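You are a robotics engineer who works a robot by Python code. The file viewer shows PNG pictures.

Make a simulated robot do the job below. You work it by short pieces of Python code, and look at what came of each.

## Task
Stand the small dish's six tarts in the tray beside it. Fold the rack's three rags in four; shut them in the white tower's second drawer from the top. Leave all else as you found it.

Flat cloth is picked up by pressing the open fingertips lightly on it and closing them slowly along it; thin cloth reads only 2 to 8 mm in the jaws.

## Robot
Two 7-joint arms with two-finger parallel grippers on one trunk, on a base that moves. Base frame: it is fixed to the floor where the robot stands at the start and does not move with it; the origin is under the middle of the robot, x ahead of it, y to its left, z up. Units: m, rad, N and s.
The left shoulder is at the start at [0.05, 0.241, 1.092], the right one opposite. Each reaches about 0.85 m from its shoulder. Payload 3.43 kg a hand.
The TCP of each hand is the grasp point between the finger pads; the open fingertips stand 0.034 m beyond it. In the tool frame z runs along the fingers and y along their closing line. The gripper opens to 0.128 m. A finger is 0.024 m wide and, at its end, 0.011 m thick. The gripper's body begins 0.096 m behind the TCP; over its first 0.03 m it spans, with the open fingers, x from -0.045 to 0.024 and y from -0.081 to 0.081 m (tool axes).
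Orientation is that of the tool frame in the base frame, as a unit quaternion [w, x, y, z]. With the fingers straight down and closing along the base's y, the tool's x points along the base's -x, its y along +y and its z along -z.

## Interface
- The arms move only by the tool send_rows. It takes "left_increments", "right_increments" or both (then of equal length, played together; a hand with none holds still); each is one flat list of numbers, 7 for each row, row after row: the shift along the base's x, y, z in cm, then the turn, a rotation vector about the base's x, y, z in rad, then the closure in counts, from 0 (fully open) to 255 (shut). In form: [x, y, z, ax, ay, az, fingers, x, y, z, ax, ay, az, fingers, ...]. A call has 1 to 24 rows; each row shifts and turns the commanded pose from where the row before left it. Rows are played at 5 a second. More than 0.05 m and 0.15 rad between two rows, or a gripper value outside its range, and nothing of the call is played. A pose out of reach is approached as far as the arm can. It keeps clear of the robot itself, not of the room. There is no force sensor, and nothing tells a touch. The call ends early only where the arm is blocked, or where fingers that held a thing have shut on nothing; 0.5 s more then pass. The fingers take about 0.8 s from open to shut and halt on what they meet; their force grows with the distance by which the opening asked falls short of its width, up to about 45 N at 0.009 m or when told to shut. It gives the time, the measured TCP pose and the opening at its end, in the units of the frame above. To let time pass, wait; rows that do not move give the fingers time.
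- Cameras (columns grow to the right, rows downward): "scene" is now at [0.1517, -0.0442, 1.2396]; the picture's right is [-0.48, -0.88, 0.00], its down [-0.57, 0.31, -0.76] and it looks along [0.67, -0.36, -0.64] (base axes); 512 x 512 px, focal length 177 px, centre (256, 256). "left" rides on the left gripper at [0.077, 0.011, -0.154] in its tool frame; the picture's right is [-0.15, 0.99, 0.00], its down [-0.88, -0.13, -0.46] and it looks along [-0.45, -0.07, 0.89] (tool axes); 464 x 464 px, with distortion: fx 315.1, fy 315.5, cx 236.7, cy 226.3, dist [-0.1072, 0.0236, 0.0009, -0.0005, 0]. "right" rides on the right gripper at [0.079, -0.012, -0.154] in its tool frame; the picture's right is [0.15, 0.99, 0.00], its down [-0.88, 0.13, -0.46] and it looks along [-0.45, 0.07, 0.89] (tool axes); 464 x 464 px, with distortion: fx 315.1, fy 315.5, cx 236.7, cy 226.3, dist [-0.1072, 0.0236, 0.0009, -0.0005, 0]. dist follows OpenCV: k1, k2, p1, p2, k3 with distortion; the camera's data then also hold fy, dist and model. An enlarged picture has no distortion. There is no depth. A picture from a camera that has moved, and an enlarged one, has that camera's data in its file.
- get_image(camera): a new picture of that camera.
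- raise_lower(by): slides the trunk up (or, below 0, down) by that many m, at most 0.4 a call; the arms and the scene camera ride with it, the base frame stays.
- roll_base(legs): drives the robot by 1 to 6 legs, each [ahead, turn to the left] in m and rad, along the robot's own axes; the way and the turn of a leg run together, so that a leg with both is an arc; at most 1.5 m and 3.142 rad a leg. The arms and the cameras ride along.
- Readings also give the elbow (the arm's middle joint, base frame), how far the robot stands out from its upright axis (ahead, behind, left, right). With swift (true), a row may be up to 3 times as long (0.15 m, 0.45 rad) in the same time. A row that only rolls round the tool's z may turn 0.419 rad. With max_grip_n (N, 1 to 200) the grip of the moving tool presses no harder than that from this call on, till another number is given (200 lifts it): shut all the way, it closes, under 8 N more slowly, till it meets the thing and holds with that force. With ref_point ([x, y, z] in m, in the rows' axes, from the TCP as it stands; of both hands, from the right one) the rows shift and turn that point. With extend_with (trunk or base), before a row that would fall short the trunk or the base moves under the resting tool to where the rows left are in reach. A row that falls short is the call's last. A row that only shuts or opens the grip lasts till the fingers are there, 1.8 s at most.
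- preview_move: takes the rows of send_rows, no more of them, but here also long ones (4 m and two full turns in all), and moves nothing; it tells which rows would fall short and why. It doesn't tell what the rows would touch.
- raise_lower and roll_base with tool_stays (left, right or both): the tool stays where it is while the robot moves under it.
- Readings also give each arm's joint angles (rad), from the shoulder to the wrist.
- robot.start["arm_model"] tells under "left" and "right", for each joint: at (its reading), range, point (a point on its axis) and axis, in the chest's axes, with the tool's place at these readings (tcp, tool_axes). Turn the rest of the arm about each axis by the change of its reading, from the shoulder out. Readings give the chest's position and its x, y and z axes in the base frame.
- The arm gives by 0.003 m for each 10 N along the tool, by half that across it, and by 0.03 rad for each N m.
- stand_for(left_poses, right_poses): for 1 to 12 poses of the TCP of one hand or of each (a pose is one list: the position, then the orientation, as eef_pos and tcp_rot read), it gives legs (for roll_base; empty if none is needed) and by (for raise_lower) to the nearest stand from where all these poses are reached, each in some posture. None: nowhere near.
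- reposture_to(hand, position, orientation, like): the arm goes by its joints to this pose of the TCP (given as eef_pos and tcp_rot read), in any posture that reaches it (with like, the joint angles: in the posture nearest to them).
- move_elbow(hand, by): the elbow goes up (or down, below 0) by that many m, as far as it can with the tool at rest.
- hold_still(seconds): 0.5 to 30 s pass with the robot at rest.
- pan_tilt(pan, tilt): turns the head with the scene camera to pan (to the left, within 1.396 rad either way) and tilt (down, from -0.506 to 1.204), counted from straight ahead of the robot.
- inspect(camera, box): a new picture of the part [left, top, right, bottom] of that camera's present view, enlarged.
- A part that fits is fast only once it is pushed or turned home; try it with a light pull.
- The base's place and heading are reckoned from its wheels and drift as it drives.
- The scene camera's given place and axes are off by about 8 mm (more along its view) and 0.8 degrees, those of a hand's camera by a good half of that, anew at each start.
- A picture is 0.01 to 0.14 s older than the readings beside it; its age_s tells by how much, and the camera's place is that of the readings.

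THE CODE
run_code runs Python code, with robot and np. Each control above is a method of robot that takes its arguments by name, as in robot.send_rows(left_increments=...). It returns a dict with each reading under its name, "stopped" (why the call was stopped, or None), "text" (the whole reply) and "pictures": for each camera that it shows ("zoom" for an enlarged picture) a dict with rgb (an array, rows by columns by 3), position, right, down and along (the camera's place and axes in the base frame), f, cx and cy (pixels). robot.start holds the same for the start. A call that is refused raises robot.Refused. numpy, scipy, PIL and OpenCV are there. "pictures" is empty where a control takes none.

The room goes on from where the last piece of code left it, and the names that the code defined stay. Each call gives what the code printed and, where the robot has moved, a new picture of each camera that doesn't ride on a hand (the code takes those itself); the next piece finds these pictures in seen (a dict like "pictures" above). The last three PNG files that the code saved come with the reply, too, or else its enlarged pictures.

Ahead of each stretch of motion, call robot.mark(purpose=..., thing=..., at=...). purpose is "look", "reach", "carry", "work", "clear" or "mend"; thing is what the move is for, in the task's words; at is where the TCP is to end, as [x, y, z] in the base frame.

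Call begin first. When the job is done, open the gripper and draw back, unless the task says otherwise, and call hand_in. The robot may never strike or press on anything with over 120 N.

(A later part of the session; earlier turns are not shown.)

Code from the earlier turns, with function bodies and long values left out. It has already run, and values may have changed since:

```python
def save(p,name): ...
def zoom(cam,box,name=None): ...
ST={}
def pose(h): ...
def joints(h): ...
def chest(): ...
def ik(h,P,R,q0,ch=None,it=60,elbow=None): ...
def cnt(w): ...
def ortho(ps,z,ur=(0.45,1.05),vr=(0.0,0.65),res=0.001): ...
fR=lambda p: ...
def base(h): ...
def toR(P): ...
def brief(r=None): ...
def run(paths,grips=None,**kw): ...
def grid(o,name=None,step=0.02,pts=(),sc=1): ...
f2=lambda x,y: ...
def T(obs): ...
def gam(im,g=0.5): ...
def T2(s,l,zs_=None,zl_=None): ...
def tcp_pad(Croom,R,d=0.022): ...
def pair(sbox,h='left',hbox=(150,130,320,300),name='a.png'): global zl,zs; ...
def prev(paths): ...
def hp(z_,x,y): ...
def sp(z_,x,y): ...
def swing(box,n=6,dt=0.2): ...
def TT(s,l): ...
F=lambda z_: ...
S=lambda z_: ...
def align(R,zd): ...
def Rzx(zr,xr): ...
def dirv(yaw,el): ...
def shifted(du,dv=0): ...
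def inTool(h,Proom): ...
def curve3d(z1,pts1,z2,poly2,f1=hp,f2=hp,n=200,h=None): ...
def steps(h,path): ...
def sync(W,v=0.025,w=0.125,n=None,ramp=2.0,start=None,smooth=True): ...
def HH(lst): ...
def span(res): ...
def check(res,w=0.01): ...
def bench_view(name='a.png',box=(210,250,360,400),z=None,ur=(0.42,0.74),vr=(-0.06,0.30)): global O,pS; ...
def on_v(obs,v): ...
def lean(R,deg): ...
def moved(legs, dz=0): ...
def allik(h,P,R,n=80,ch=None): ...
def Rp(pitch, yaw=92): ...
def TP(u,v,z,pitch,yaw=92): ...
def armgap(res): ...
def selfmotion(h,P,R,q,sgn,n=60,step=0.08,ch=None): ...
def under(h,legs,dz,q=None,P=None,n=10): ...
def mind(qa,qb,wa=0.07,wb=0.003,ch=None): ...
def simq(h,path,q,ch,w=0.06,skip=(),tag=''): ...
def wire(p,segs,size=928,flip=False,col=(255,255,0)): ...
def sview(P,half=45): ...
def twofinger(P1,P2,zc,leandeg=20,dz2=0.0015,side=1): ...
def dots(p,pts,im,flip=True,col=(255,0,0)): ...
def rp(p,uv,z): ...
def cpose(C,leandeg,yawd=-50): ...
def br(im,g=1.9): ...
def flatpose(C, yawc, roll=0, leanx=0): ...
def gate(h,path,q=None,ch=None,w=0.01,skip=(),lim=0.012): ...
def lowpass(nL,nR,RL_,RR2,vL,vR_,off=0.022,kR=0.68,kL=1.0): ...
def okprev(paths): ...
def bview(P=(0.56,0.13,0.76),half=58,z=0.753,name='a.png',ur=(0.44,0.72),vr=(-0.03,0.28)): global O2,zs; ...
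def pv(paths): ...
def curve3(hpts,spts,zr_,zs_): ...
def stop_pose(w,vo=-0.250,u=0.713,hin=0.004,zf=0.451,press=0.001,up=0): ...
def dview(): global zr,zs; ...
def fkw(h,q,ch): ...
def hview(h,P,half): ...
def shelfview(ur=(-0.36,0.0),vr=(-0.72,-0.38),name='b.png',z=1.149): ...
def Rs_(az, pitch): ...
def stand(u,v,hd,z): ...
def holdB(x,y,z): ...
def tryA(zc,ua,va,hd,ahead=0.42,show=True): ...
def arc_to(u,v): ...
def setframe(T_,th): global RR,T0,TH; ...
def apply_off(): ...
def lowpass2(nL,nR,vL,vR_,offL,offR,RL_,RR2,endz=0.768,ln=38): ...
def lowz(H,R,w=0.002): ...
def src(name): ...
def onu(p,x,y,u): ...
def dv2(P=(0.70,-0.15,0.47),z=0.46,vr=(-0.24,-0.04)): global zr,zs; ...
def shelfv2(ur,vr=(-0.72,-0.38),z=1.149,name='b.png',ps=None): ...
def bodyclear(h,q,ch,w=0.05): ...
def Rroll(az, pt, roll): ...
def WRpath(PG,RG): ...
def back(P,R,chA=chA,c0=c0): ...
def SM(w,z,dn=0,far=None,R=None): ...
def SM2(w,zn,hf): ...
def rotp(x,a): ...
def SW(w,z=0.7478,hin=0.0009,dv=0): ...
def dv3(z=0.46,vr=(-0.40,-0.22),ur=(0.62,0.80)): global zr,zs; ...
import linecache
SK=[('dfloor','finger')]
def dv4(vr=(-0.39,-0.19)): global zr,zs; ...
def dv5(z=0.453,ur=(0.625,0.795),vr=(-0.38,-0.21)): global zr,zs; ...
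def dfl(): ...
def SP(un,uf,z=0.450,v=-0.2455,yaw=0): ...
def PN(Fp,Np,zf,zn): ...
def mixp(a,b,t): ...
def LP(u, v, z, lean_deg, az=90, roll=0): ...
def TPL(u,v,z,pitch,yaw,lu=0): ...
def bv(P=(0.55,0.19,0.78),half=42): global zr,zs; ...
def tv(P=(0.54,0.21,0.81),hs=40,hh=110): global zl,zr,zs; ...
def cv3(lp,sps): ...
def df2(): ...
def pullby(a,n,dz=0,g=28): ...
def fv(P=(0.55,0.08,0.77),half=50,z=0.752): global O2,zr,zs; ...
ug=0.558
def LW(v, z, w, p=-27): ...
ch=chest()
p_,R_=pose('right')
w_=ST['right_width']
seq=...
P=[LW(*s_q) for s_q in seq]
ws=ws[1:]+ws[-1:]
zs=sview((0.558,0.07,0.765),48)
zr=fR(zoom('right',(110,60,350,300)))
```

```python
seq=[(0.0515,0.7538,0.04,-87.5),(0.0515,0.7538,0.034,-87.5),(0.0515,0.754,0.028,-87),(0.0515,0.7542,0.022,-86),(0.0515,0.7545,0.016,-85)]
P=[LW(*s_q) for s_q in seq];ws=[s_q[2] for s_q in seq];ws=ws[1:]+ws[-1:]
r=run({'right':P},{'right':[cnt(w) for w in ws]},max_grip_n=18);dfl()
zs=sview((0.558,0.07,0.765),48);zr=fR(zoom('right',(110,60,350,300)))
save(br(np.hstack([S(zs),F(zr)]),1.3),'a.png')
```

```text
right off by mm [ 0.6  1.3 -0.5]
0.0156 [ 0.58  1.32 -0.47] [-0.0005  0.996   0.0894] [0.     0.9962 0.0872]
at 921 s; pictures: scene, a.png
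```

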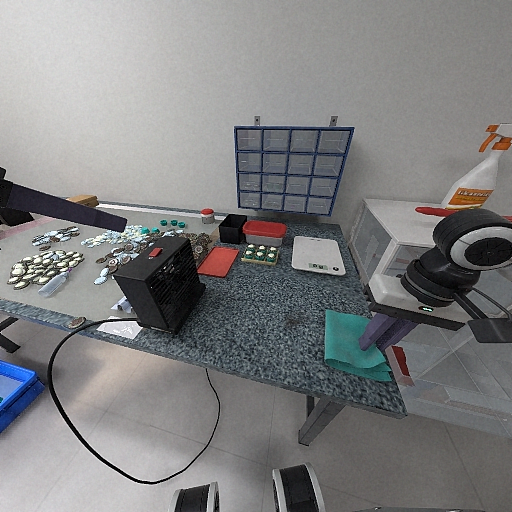

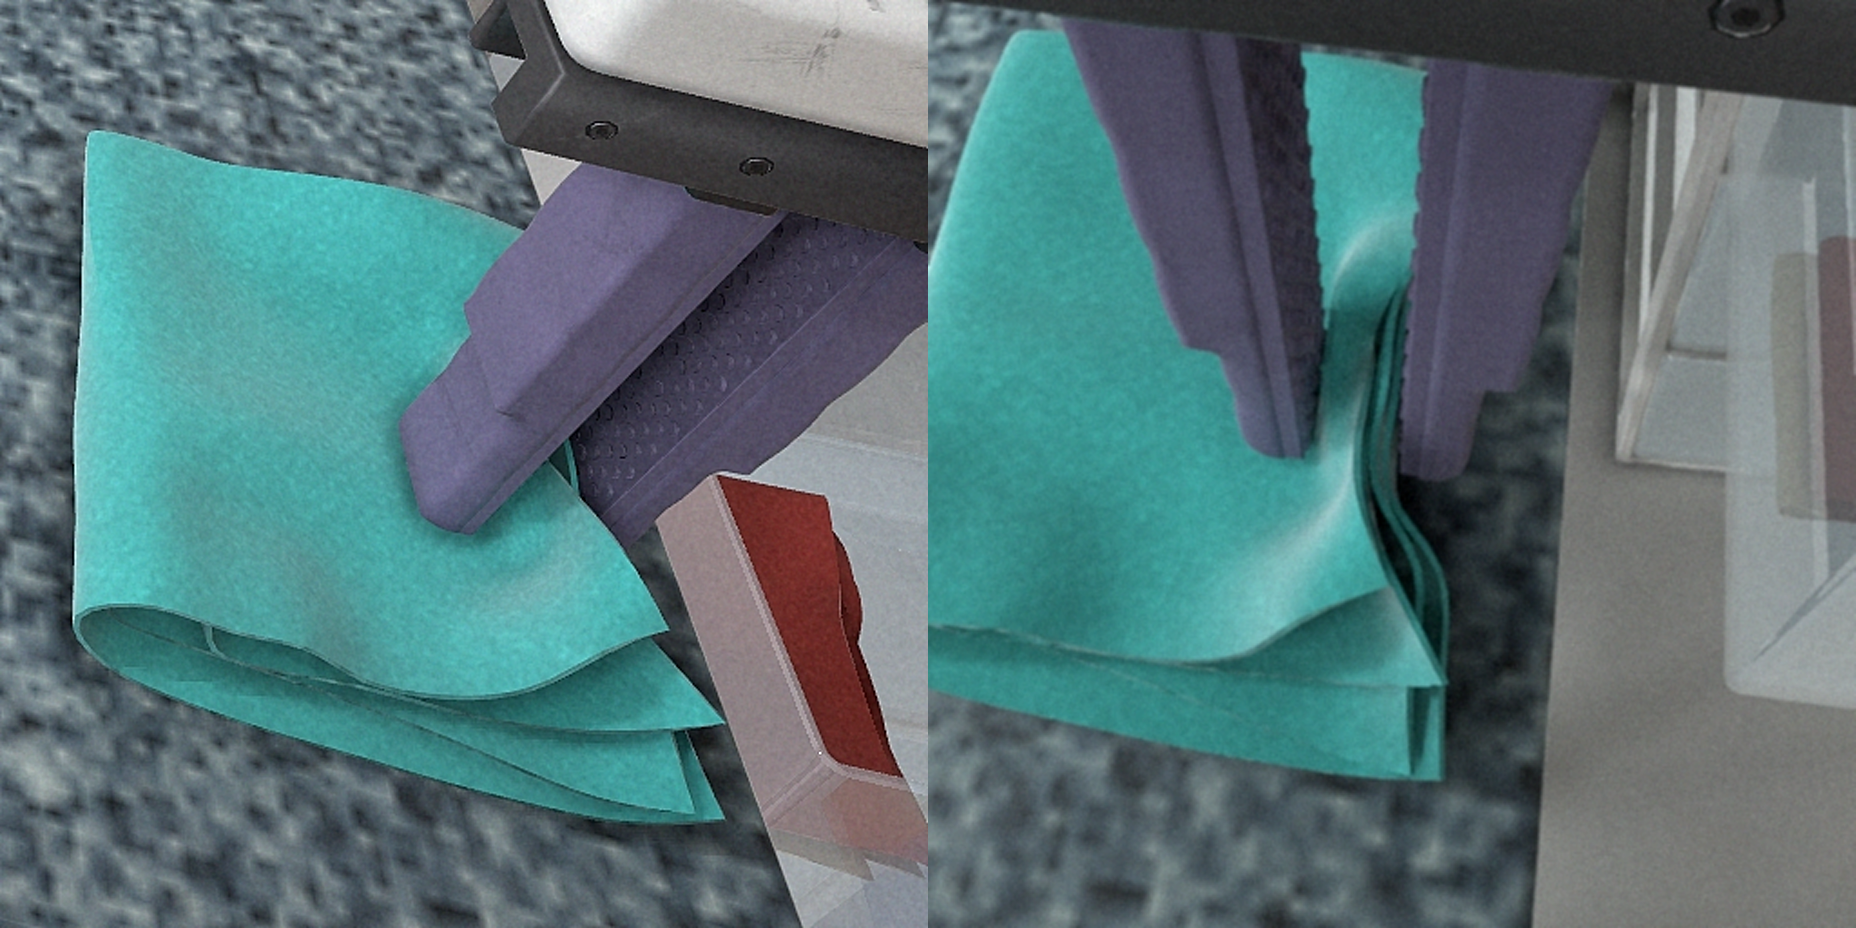

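```python
P=[LW(0.0515,0.7545,0.014,-85),LW(0.0515,0.755,0.009,-85),LW(0.0515,0.7552,0.005,-85),LW(0.0515,0.7552,0.005,-85)]
r=run({'right':P},{'right':[cnt(0.008),255,255,255]},max_grip_n=18)
if r['right_width']>0.008: r=run({'right':[base('right')]},{'right':255})
print(r['right_width'])
za=fR(zoom('right',(150,100,310,260)))
Wl=[TP(0.559,0.058,0.785,-81,90),TP(0.563,0.062,0.83,-74,90),TP(0.575,0.04,0.872,-70,90)]
rr=sync({'right':Wl},v=0.018,w=0.11);gate('right',rr['right'],w=0.005,skip=[('leg','finger'),('bench','finger')]);okprev(rr)
robot.mark(purpose='carry',thing='folded teal rag',at=[float(x) for x in TP(0.705,-0.18,0.51,-58,90)[0]])
assert 0.003<r['right_width']<0.009
r=run(rr);print(r['right_width'],joints('right').round(2))
zs=sview((0.575,0.05,0.82),62);zr=fR(zoom('right',(90,60,370,340)));save(br(np.hstack([S(zs),F(zr)]),1.3),'b.png');save(br(F(za),1.4),'a.png')
```

```text
right off by mm [0.4 2.  1.4]
0.006
right err 0.0 q [ 1.33  1.52 -0.76  2.15  2.07 -1.74  1.11] [('post', 'r.fore', 0.11), ('post', 'r.upper', 0.11), ('bench', 'r.body', 0.141)]
every row is in reach
0.0051 [ 1.31  1.52 -0.74  2.15  2.07 -1.74  1.11]
at 924 s; pictures: scene, b.png, a.png
```

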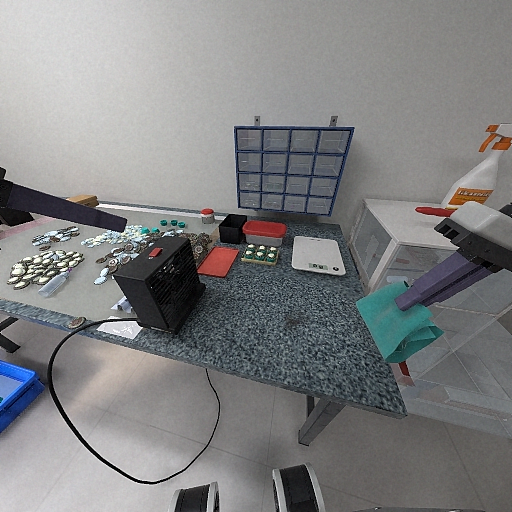

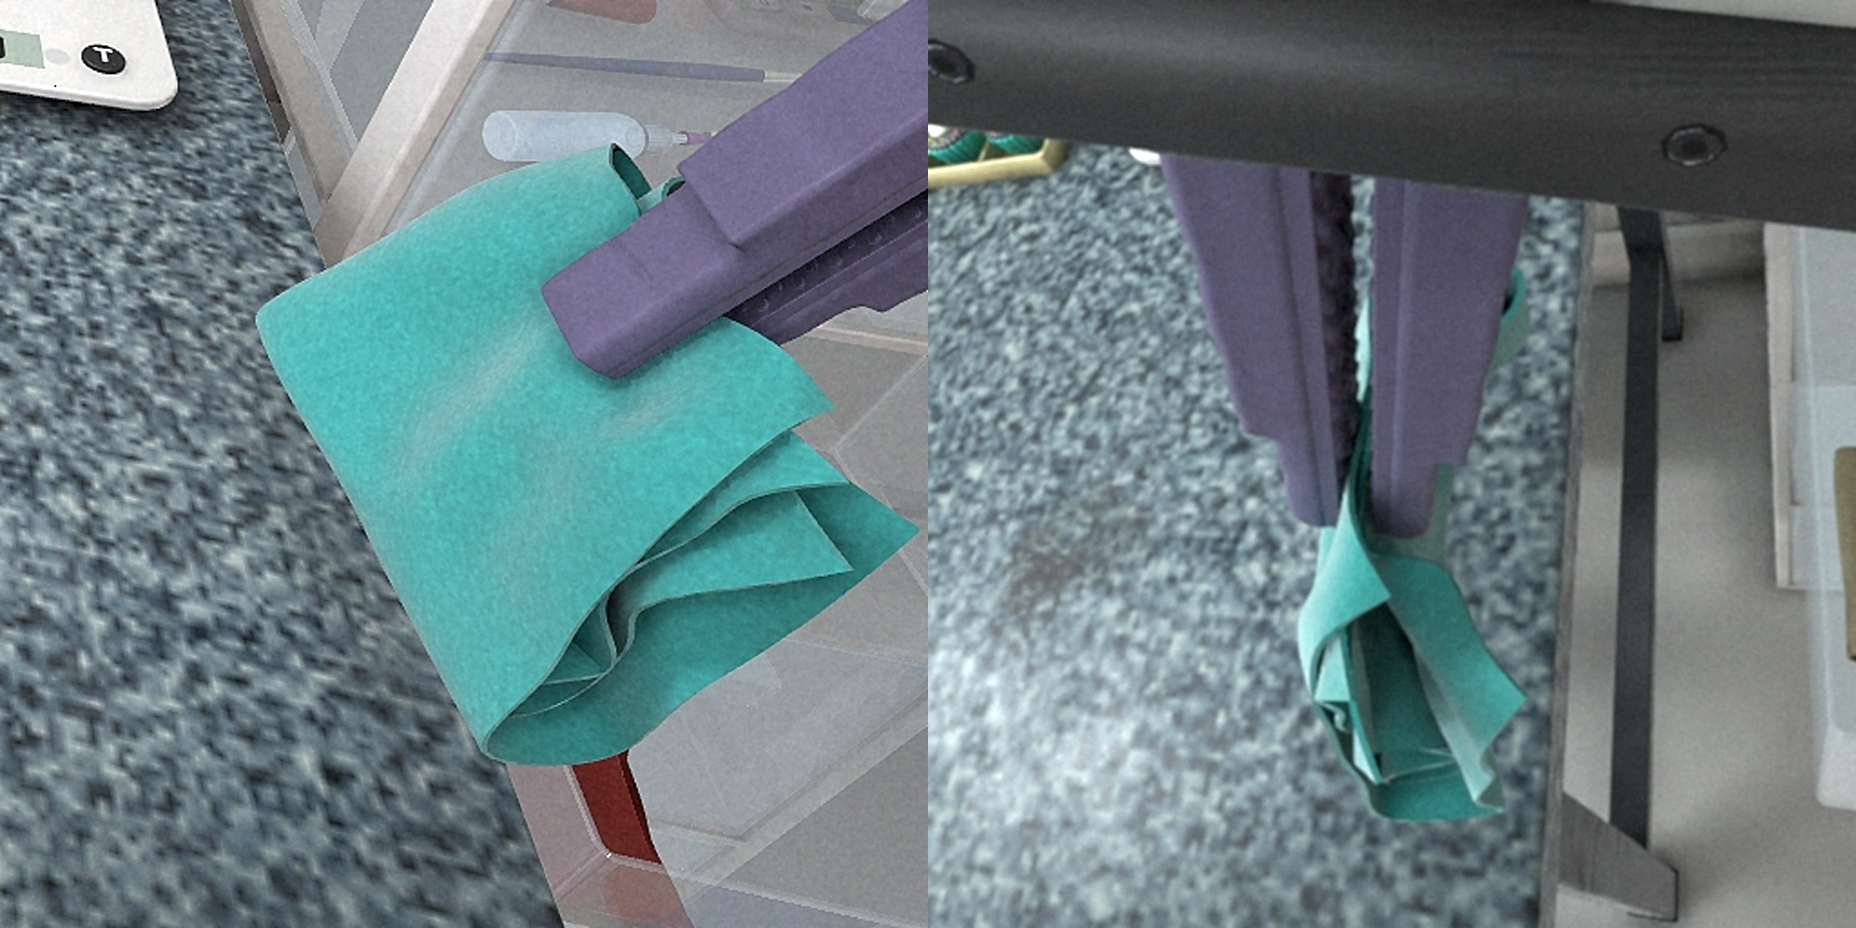

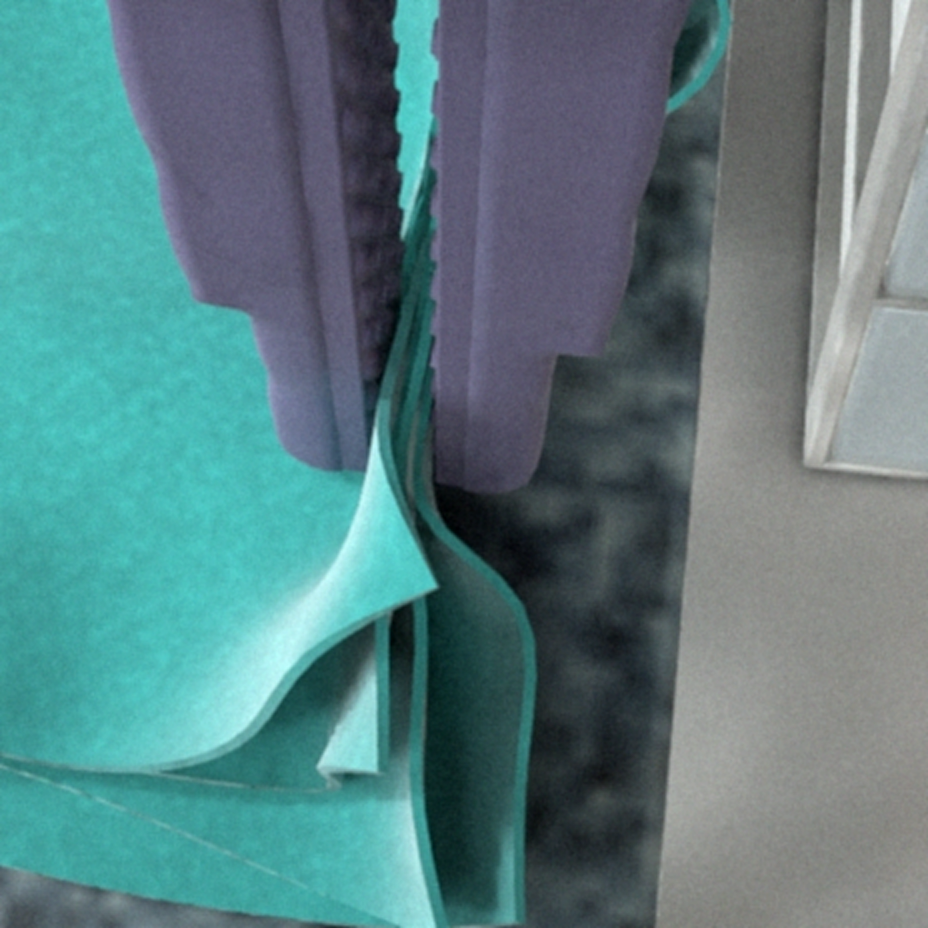

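```python
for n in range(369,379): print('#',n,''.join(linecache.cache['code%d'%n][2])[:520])
print(T([sp(zs,486,752),hp(zr,1372-928,815)]))
ch=chest()
Wc=[TP(0.625,-0.05,0.872,-76,90),TP(0.68,-0.15,0.835,-83,90),TP(0.70,-0.24,0.75,-89,90),TP(0.705,-0.31,0.64,-93,90),TP(0.705,-0.335,0.57,-97,90)]
Wd=[TP(0.705,-0.333,0.535,-101,90),TP(0.705,-0.308,0.505,-110,90),TP(0.705,-0.285,0.478,-119,90),TP(0.705,-0.278,0.467,-122,90)]
rr=sync({'right':Wc},v=0.026,w=0.11);q=simq('right',rr['right'],joints('right'),ch,0.006);print(len(rr['right']))
r3=sync({'right':Wd},start={'right':Wc[-1]},v=0.012);q=simq('right',r3['right'],q,ch,0.03,skip=SK)
prev({'right':[rr['right'][i] for i in (4,8,12,16,-1)]+Wd})
```

```text
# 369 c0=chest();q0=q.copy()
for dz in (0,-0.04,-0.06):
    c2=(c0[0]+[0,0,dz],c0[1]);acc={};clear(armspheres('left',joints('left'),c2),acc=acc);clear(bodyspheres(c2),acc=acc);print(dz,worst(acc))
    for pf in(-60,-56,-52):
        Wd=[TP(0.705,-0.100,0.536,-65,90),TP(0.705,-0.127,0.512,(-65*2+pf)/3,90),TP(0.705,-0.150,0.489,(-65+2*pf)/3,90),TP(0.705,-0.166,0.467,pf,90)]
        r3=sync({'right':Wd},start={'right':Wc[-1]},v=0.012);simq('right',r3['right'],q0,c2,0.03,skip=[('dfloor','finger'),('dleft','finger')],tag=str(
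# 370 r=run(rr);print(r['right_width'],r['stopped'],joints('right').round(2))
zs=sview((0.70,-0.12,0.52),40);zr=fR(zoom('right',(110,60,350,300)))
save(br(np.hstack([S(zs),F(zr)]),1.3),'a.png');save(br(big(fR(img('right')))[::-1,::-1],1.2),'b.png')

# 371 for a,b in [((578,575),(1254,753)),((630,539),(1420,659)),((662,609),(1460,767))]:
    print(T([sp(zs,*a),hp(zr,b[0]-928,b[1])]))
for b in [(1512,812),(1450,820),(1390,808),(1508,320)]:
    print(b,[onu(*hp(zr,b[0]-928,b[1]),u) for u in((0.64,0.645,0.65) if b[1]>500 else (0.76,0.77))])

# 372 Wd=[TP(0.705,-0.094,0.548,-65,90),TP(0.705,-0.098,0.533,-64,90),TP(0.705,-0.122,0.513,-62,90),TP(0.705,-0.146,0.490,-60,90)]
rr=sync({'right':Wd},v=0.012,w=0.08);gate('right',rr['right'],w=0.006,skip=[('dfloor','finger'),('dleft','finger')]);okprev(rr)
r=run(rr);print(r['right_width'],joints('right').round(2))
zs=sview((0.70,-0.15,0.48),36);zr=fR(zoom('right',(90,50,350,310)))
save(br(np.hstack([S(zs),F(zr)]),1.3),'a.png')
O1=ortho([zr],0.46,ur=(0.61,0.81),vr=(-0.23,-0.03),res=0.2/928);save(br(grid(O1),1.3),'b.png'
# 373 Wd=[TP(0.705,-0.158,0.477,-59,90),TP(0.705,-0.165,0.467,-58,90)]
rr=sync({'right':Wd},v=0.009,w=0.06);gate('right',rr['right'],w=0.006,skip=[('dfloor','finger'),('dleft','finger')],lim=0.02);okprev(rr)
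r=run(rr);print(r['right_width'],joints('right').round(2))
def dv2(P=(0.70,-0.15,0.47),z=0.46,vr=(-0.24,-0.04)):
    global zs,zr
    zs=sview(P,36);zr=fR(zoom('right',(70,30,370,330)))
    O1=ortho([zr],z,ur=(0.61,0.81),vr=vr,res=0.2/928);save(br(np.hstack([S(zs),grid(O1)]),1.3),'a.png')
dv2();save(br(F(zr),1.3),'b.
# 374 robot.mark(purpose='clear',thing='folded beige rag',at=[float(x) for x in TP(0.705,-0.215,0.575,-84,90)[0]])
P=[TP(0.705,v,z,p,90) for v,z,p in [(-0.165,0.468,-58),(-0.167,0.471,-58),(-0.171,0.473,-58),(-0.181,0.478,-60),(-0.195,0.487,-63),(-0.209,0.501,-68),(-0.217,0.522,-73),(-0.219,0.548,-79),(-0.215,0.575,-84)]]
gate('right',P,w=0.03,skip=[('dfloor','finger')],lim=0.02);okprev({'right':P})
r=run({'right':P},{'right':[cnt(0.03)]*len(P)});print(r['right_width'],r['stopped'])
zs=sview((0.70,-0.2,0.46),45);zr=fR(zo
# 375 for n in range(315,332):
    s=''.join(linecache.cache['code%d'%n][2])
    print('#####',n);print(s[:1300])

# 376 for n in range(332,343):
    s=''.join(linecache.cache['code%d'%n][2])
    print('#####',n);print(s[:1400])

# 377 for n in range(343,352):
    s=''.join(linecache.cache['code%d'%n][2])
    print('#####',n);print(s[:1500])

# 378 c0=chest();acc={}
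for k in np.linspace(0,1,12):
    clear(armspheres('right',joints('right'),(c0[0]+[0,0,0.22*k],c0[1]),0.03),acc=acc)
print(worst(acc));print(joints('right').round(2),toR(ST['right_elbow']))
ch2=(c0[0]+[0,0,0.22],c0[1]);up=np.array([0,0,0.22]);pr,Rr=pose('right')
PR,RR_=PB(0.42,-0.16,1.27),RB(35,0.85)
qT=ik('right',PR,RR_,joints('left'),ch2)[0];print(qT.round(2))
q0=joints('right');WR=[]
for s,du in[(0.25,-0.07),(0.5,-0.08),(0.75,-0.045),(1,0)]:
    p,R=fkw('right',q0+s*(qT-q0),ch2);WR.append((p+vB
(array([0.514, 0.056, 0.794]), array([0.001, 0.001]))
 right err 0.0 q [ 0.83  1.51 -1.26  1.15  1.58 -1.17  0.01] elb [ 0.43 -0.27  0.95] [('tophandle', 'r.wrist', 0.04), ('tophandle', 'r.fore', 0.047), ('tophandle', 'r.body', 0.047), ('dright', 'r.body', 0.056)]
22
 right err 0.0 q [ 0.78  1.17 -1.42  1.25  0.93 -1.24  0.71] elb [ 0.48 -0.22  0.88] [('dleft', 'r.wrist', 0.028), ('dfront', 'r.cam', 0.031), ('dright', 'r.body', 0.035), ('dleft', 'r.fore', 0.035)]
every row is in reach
at 925 s; pictures: scene
```

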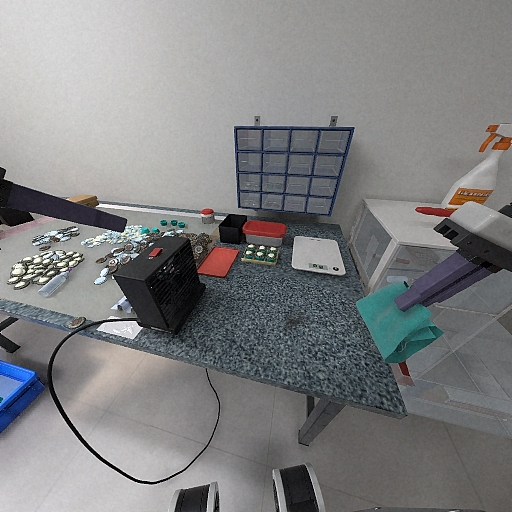

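```python
robot.mark(purpose='carry',thing='folded teal rag',at=[float(x) for x in Wd[-1][0]])
gate('right',rr['right'],w=0.006,lim=0.03);okprev(rr)
r=run(rr);print(r['right_width'],r['stopped'],joints('right').round(2))
zs=sview((0.70,-0.33,0.51),34);zr=fR(zoom('right',(80,40,380,340)))
save(br(np.hstack([S(zs),F(zr)]),1.4),'a.png')
```

```text
right err 0.0 q [ 0.83  1.51 -1.26  1.15  1.58 -1.17  0.01] [('tophandle', 'r.wrist', 0.04), ('tophandle', 'r.fore', 0.047), ('tophandle', 'r.body', 0.047)]
every row is in reach
right off by mm [ 0.   0.9 -1.1]
0.0051 None [ 0.74  1.51 -1.16  1.16  1.57 -1.17  0.01]
at 930 s; pictures: scene, a.png
```

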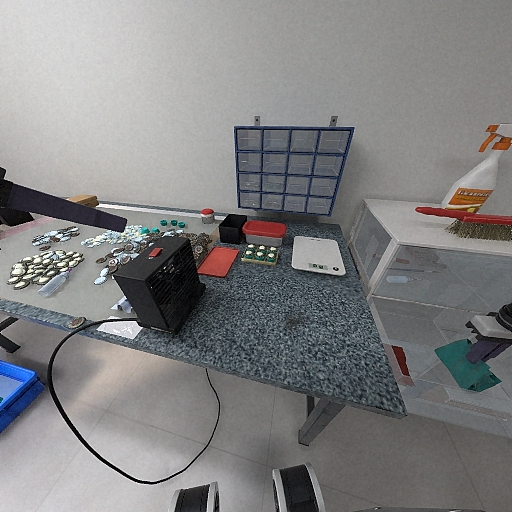

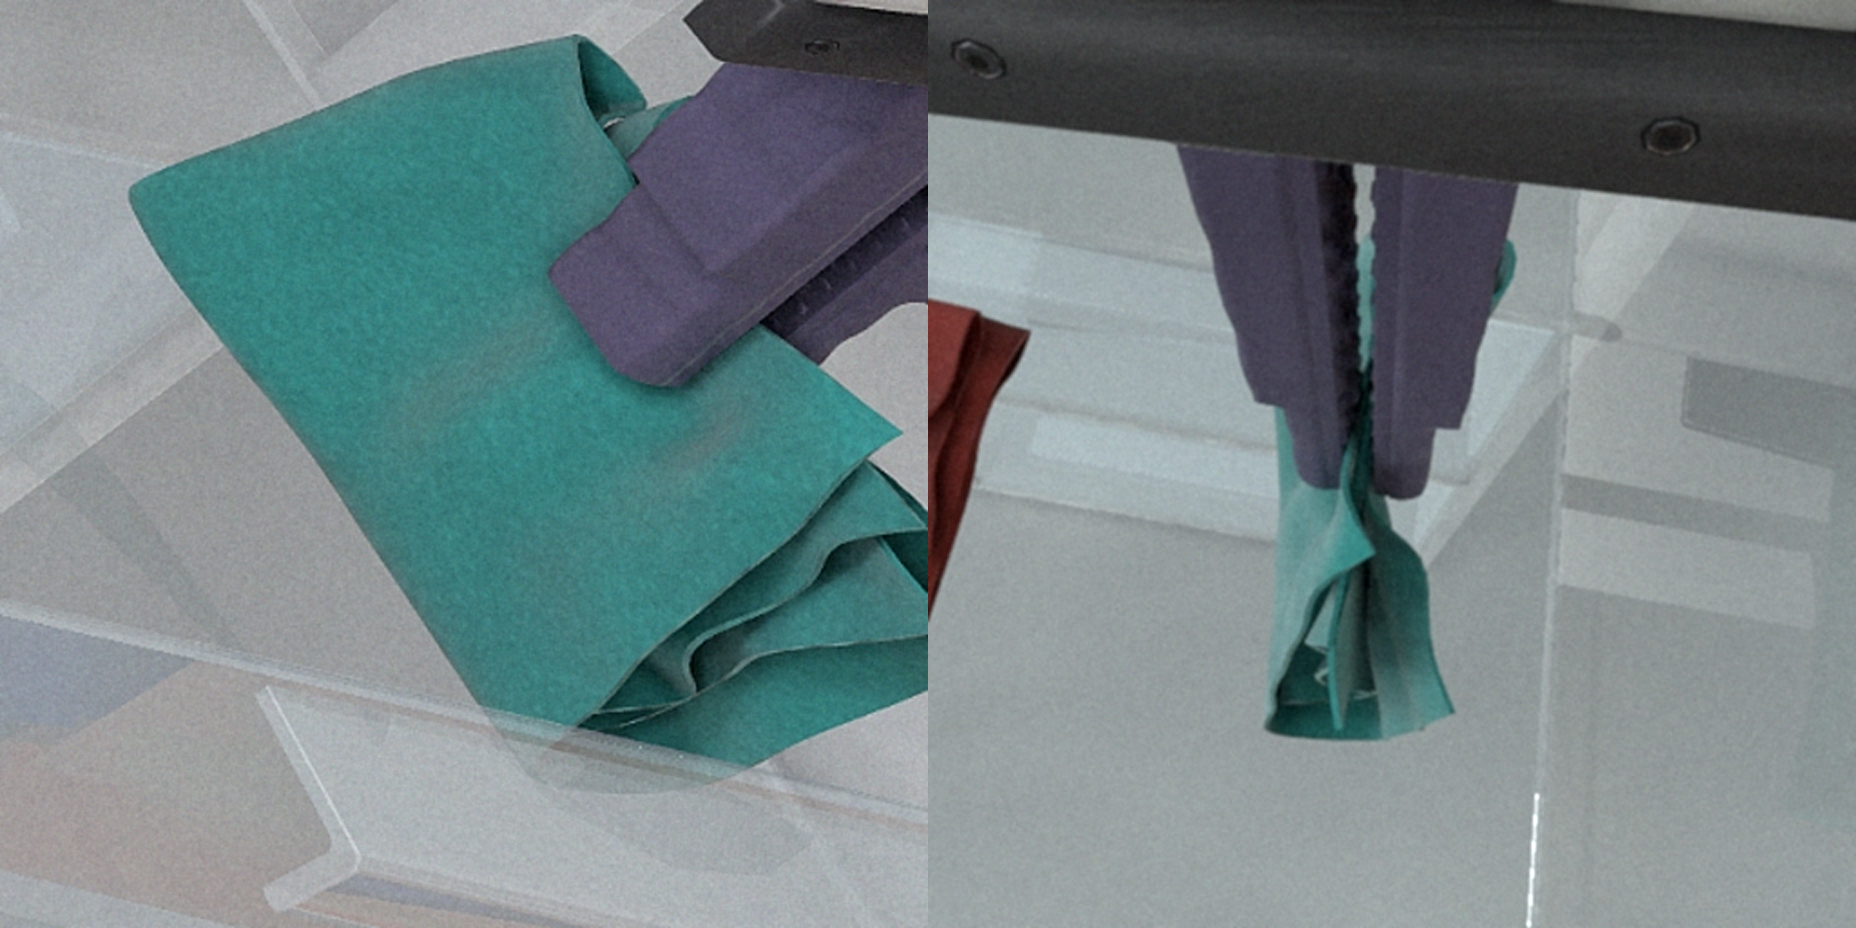

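```python
print(T([sp(zs,535,780),hp(zr,1265-928,730)]))
Wd=[TP(0.705,-0.343,0.556,-106,90),TP(0.705,-0.338,0.534,-112,90),TP(0.705,-0.314,0.510,-116,90),TP(0.705,-0.294,0.487,-119,90)]
rr=sync({'right':Wd},v=0.011,w=0.07);gate('right',rr['right'],w=0.006,skip=SK,lim=0.02);okprev(rr)
r=run(rr);print(r['right_width'],joints('right').round(2))
def dv6(z=0.46):
    global zs,zr
    zs=sview((0.70,-0.32,0.47),32);zr=fR(zoom('right',(70,30,390,350)))
    save(br(np.hstack([S(zs),F(zr)]),1.4),'a.png')
    O1=ortho([zr],z,ur=(0.60,0.81),vr=(-0.42,-0.21),res=0.21/928);save(br(grid(O1),1.4),'b.png')
dv6()
```

```text
(array([ 0.646, -0.325,  0.486]), array([0.0006, 0.0006]))
right err 0.0 q [ 0.71  1.25 -1.28  1.29  0.97 -1.23  0.61] [('dfront', 'r.cam', 0.031), ('dhandle', 'r.cam', 0.036), ('tophandle', 'r.wrist', 0.04)]
every row is in reach
0.0051 [ 0.69  1.25 -1.26  1.29  0.96 -1.24  0.6 ]
at 933 s; pictures: scene, a.png, b.png
```

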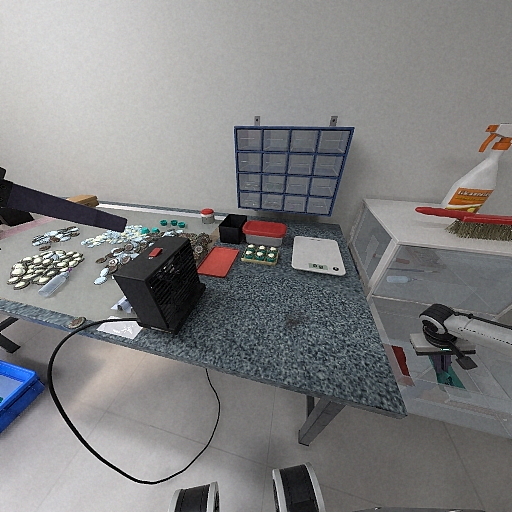

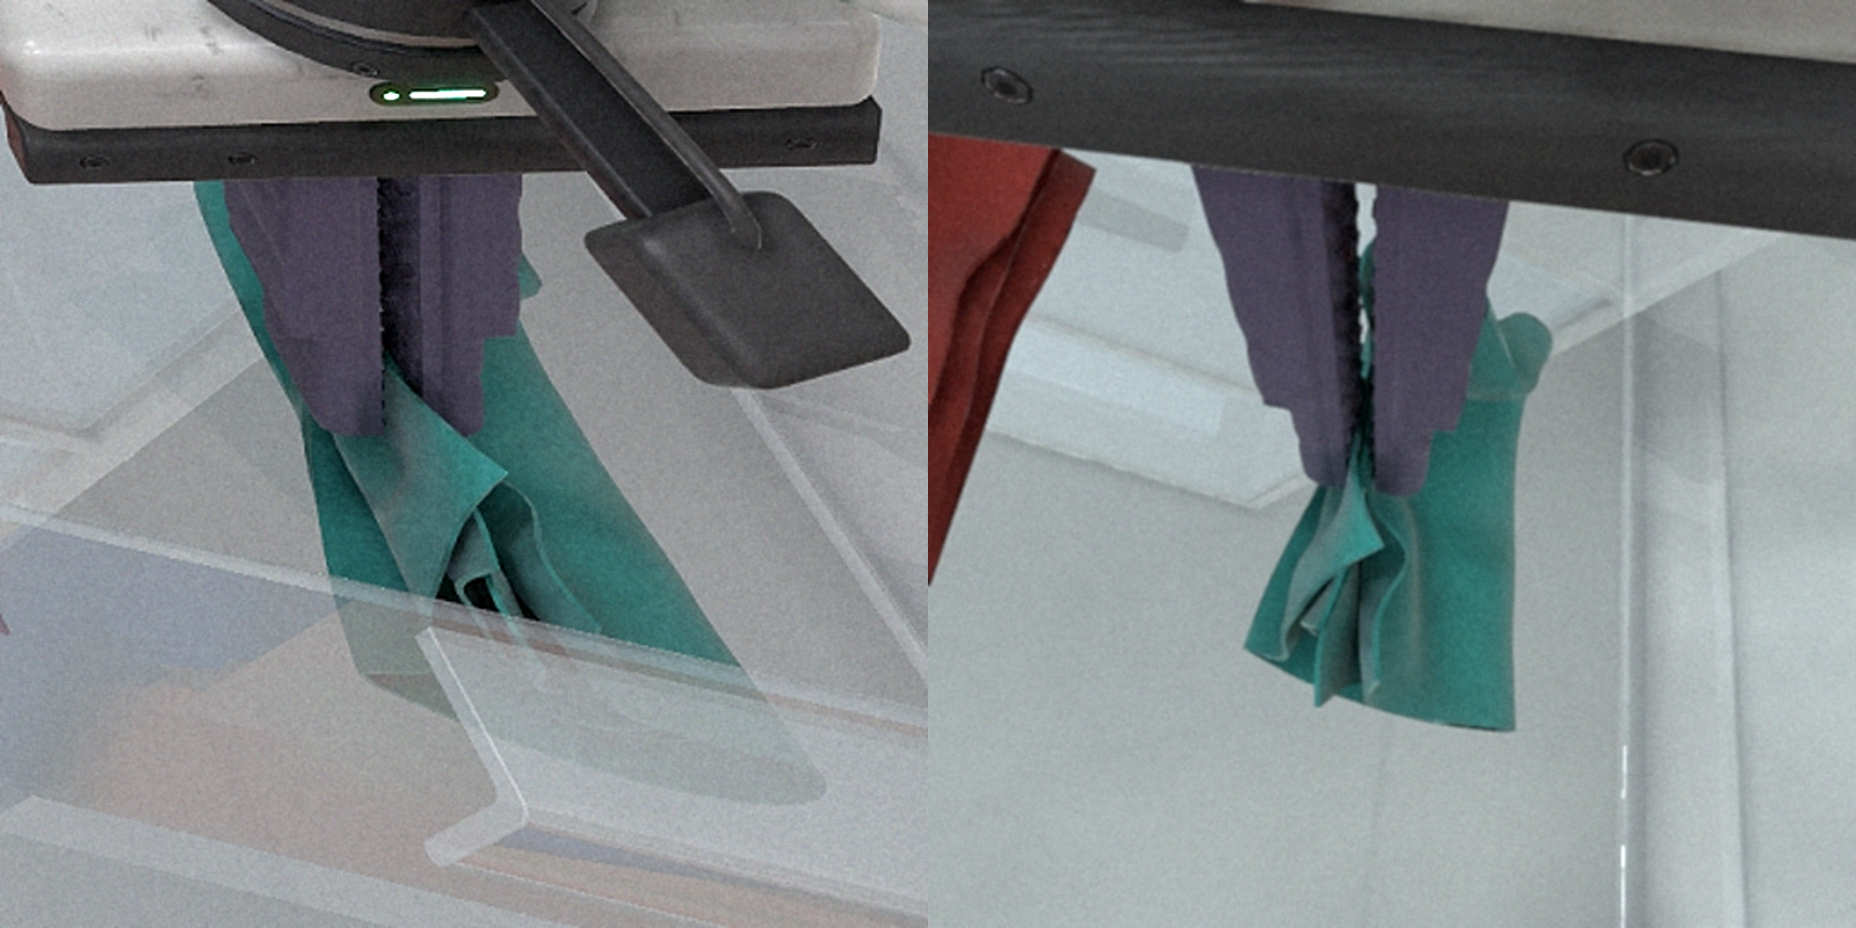

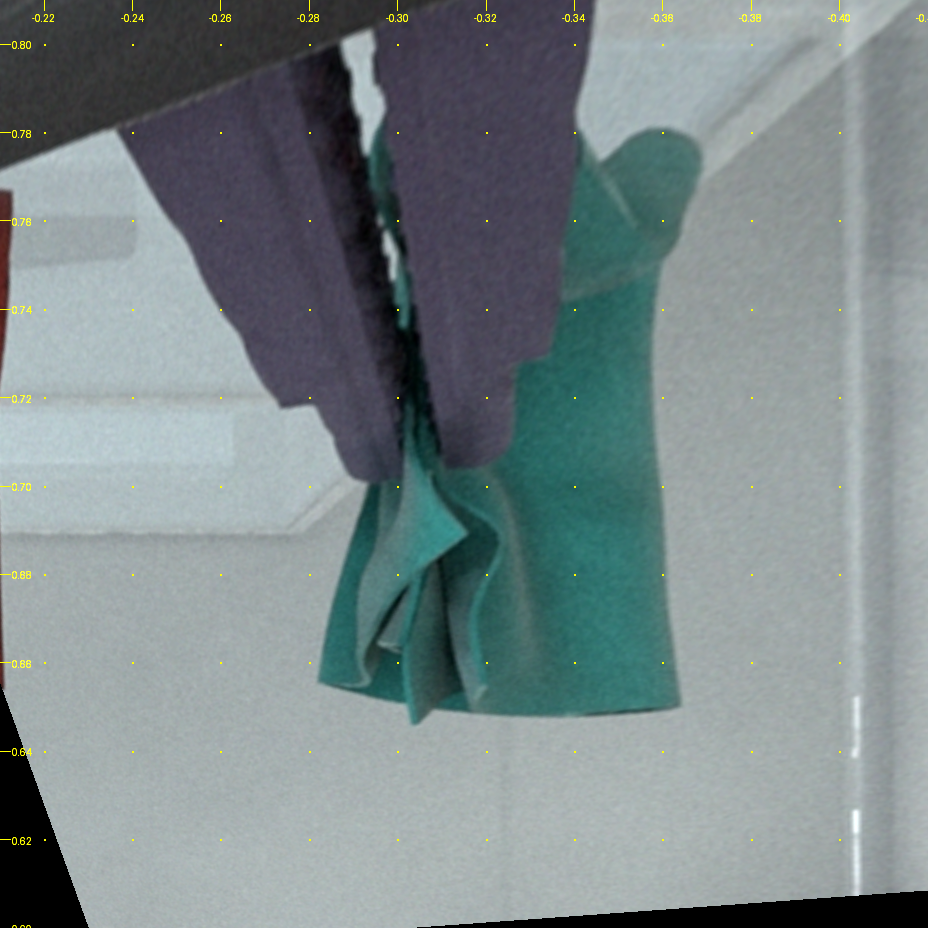

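```python
print(src('dv6')); print(src('dv4')); print(src('TP')); print(src('sync')); print(src('run'))
print(brief() if callable(brief) else '')
```

```text
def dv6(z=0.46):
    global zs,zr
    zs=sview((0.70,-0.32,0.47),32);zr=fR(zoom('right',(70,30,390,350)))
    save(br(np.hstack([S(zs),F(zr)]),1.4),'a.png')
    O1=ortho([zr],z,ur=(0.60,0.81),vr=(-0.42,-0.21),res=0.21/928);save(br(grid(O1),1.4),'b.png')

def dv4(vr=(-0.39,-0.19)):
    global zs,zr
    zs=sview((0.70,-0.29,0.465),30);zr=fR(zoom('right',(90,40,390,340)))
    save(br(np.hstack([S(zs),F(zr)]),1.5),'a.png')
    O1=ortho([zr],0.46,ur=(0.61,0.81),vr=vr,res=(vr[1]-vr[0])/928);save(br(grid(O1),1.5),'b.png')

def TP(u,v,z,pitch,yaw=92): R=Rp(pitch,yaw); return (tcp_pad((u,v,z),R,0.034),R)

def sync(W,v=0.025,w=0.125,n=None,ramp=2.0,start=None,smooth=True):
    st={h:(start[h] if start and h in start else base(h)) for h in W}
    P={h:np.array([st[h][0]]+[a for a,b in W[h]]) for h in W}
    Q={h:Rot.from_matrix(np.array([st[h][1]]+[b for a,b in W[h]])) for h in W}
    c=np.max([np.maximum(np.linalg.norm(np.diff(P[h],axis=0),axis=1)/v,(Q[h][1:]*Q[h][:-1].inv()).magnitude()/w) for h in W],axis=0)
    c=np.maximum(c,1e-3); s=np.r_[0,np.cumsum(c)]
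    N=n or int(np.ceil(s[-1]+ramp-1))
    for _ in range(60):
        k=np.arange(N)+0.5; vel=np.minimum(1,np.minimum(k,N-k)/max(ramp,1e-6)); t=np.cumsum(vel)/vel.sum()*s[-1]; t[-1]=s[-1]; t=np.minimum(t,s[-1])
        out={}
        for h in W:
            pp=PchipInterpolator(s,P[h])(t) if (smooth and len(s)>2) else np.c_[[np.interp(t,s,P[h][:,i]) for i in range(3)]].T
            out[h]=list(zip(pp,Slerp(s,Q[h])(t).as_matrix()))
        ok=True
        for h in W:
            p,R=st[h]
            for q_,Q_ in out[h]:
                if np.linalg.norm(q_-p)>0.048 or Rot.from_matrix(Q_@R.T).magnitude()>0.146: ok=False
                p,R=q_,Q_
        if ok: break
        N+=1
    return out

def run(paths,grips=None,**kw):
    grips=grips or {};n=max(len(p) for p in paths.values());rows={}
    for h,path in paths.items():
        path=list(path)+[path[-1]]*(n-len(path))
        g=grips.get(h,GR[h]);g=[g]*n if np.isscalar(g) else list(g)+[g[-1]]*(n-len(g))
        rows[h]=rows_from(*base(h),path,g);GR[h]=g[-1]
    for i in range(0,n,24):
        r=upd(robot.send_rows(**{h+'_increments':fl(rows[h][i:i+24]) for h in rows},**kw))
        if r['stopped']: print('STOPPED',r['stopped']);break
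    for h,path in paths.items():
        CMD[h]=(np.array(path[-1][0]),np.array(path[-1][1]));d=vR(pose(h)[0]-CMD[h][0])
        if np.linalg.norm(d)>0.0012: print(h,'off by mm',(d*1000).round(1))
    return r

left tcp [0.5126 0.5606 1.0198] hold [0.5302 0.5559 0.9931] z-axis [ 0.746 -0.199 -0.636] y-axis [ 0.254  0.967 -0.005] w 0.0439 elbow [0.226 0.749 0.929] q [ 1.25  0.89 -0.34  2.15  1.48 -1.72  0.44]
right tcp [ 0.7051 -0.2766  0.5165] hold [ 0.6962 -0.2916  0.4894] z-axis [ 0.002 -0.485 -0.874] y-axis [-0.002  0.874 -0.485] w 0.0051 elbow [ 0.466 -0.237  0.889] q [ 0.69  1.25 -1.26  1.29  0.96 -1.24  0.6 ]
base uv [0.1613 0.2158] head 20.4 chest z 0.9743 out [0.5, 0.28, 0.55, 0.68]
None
at 933 s; pictures: none, as the robot has not moved
```

```python
dv6()
```

```text
at 933 s; pictures: a.png, b.png
```

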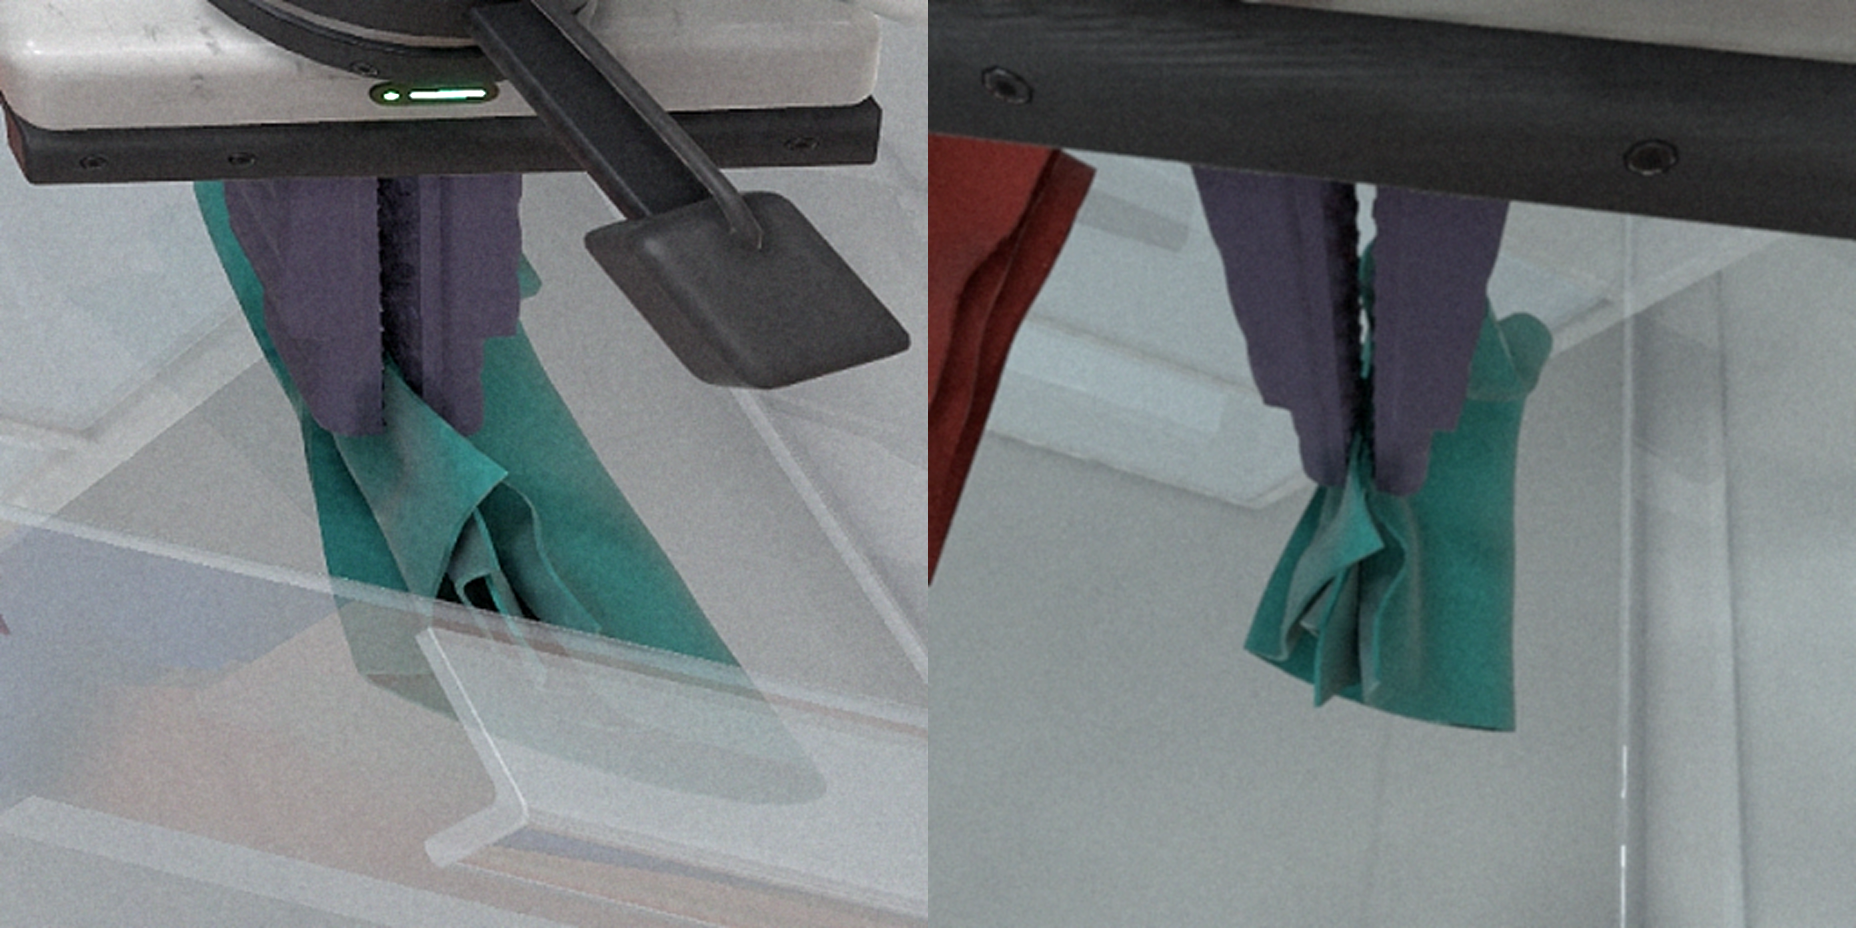

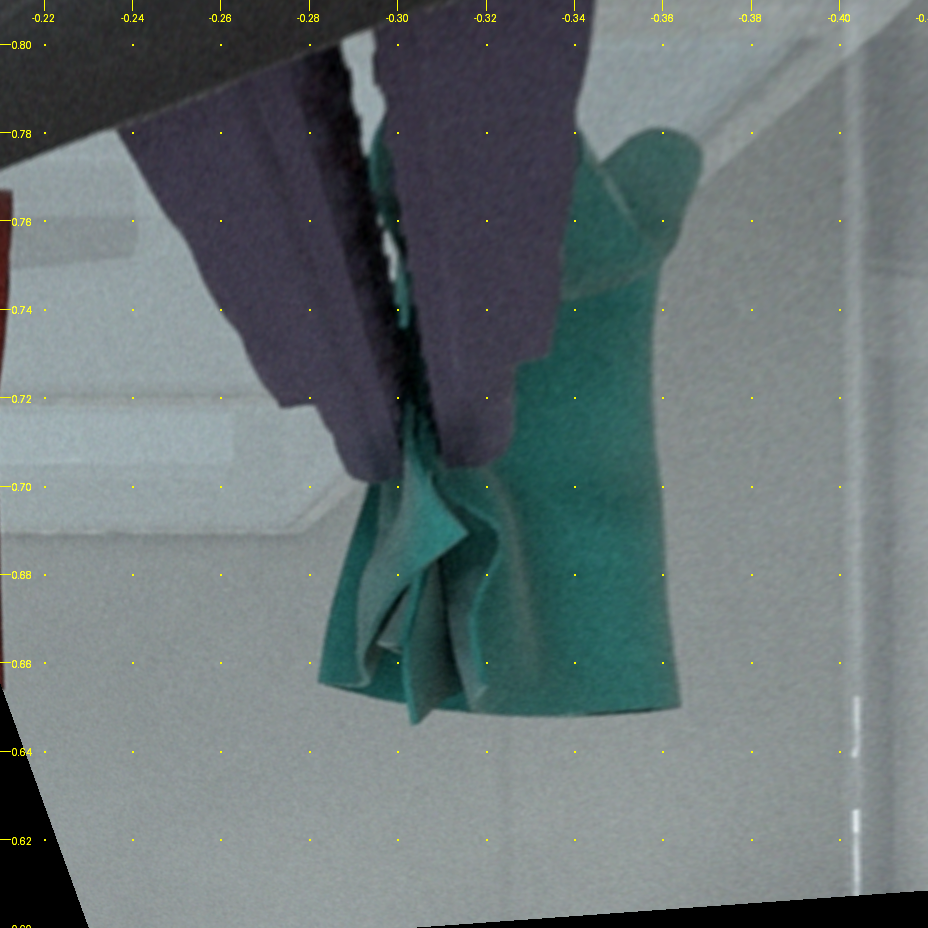

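```python
print(src('gate')); print(src('tcp_pad')); print(src('Rp'))
for W in ([TP(0.705,-0.272,0.481,-120,90),TP(0.705,-0.255,0.468,-120,90)],[TP(0.705,-0.272,0.481,-118,90),TP(0.705,-0.250,0.467,-118,90)],[TP(0.705,-0.272,0.481,-116,90),TP(0.705,-0.245,0.467,-114,90)]):
    p=sync({'right':W},v=0.008,w=0.05)['right']
    print(len(p),gate('right',p,skip=SK))
```

```text
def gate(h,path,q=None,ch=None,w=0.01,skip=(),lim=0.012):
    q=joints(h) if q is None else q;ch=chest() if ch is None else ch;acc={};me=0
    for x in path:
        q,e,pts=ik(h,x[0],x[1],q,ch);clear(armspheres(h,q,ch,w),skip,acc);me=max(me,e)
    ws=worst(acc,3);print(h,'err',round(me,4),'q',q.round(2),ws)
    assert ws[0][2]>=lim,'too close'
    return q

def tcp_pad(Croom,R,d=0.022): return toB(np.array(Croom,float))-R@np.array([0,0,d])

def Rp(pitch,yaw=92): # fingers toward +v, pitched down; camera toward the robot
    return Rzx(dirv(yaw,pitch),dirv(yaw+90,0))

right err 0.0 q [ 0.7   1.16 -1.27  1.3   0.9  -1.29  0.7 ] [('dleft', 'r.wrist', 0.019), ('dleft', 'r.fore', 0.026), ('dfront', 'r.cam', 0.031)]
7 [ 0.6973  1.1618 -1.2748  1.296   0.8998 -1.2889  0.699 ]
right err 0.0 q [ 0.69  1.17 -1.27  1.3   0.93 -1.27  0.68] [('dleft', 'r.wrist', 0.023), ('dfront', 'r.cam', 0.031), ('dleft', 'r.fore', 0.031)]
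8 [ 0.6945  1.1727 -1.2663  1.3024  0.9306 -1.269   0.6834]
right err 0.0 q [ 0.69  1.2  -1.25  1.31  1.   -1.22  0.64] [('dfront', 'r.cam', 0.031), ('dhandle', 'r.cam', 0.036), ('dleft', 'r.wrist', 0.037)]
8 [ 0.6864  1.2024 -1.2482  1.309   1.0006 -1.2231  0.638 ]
at 933 s; pictures: none, as the robot has not moved
```

```python
W=[TP(0.705,-0.275,0.482,-119,90),TP(0.705,-0.262,0.474,-119,90)]
robot.mark(purpose='carry',thing='teal rag',at=list(map(float,W[-1][0])))
p=sync({'right':W},v=0.008,w=0.05)
gate('right',p['right'],skip=SK)
run(p); dv6()
```

```text
right err 0.0 q [ 0.7   1.19 -1.27  1.3   0.93 -1.27  0.67] [('dfront', 'r.cam', 0.031), ('dleft', 'r.wrist', 0.033), ('dhandle', 'r.cam', 0.036)]
right off by mm [ 0.3  1.1 -0.4]
at 935 s; pictures: scene, a.png, b.png
```

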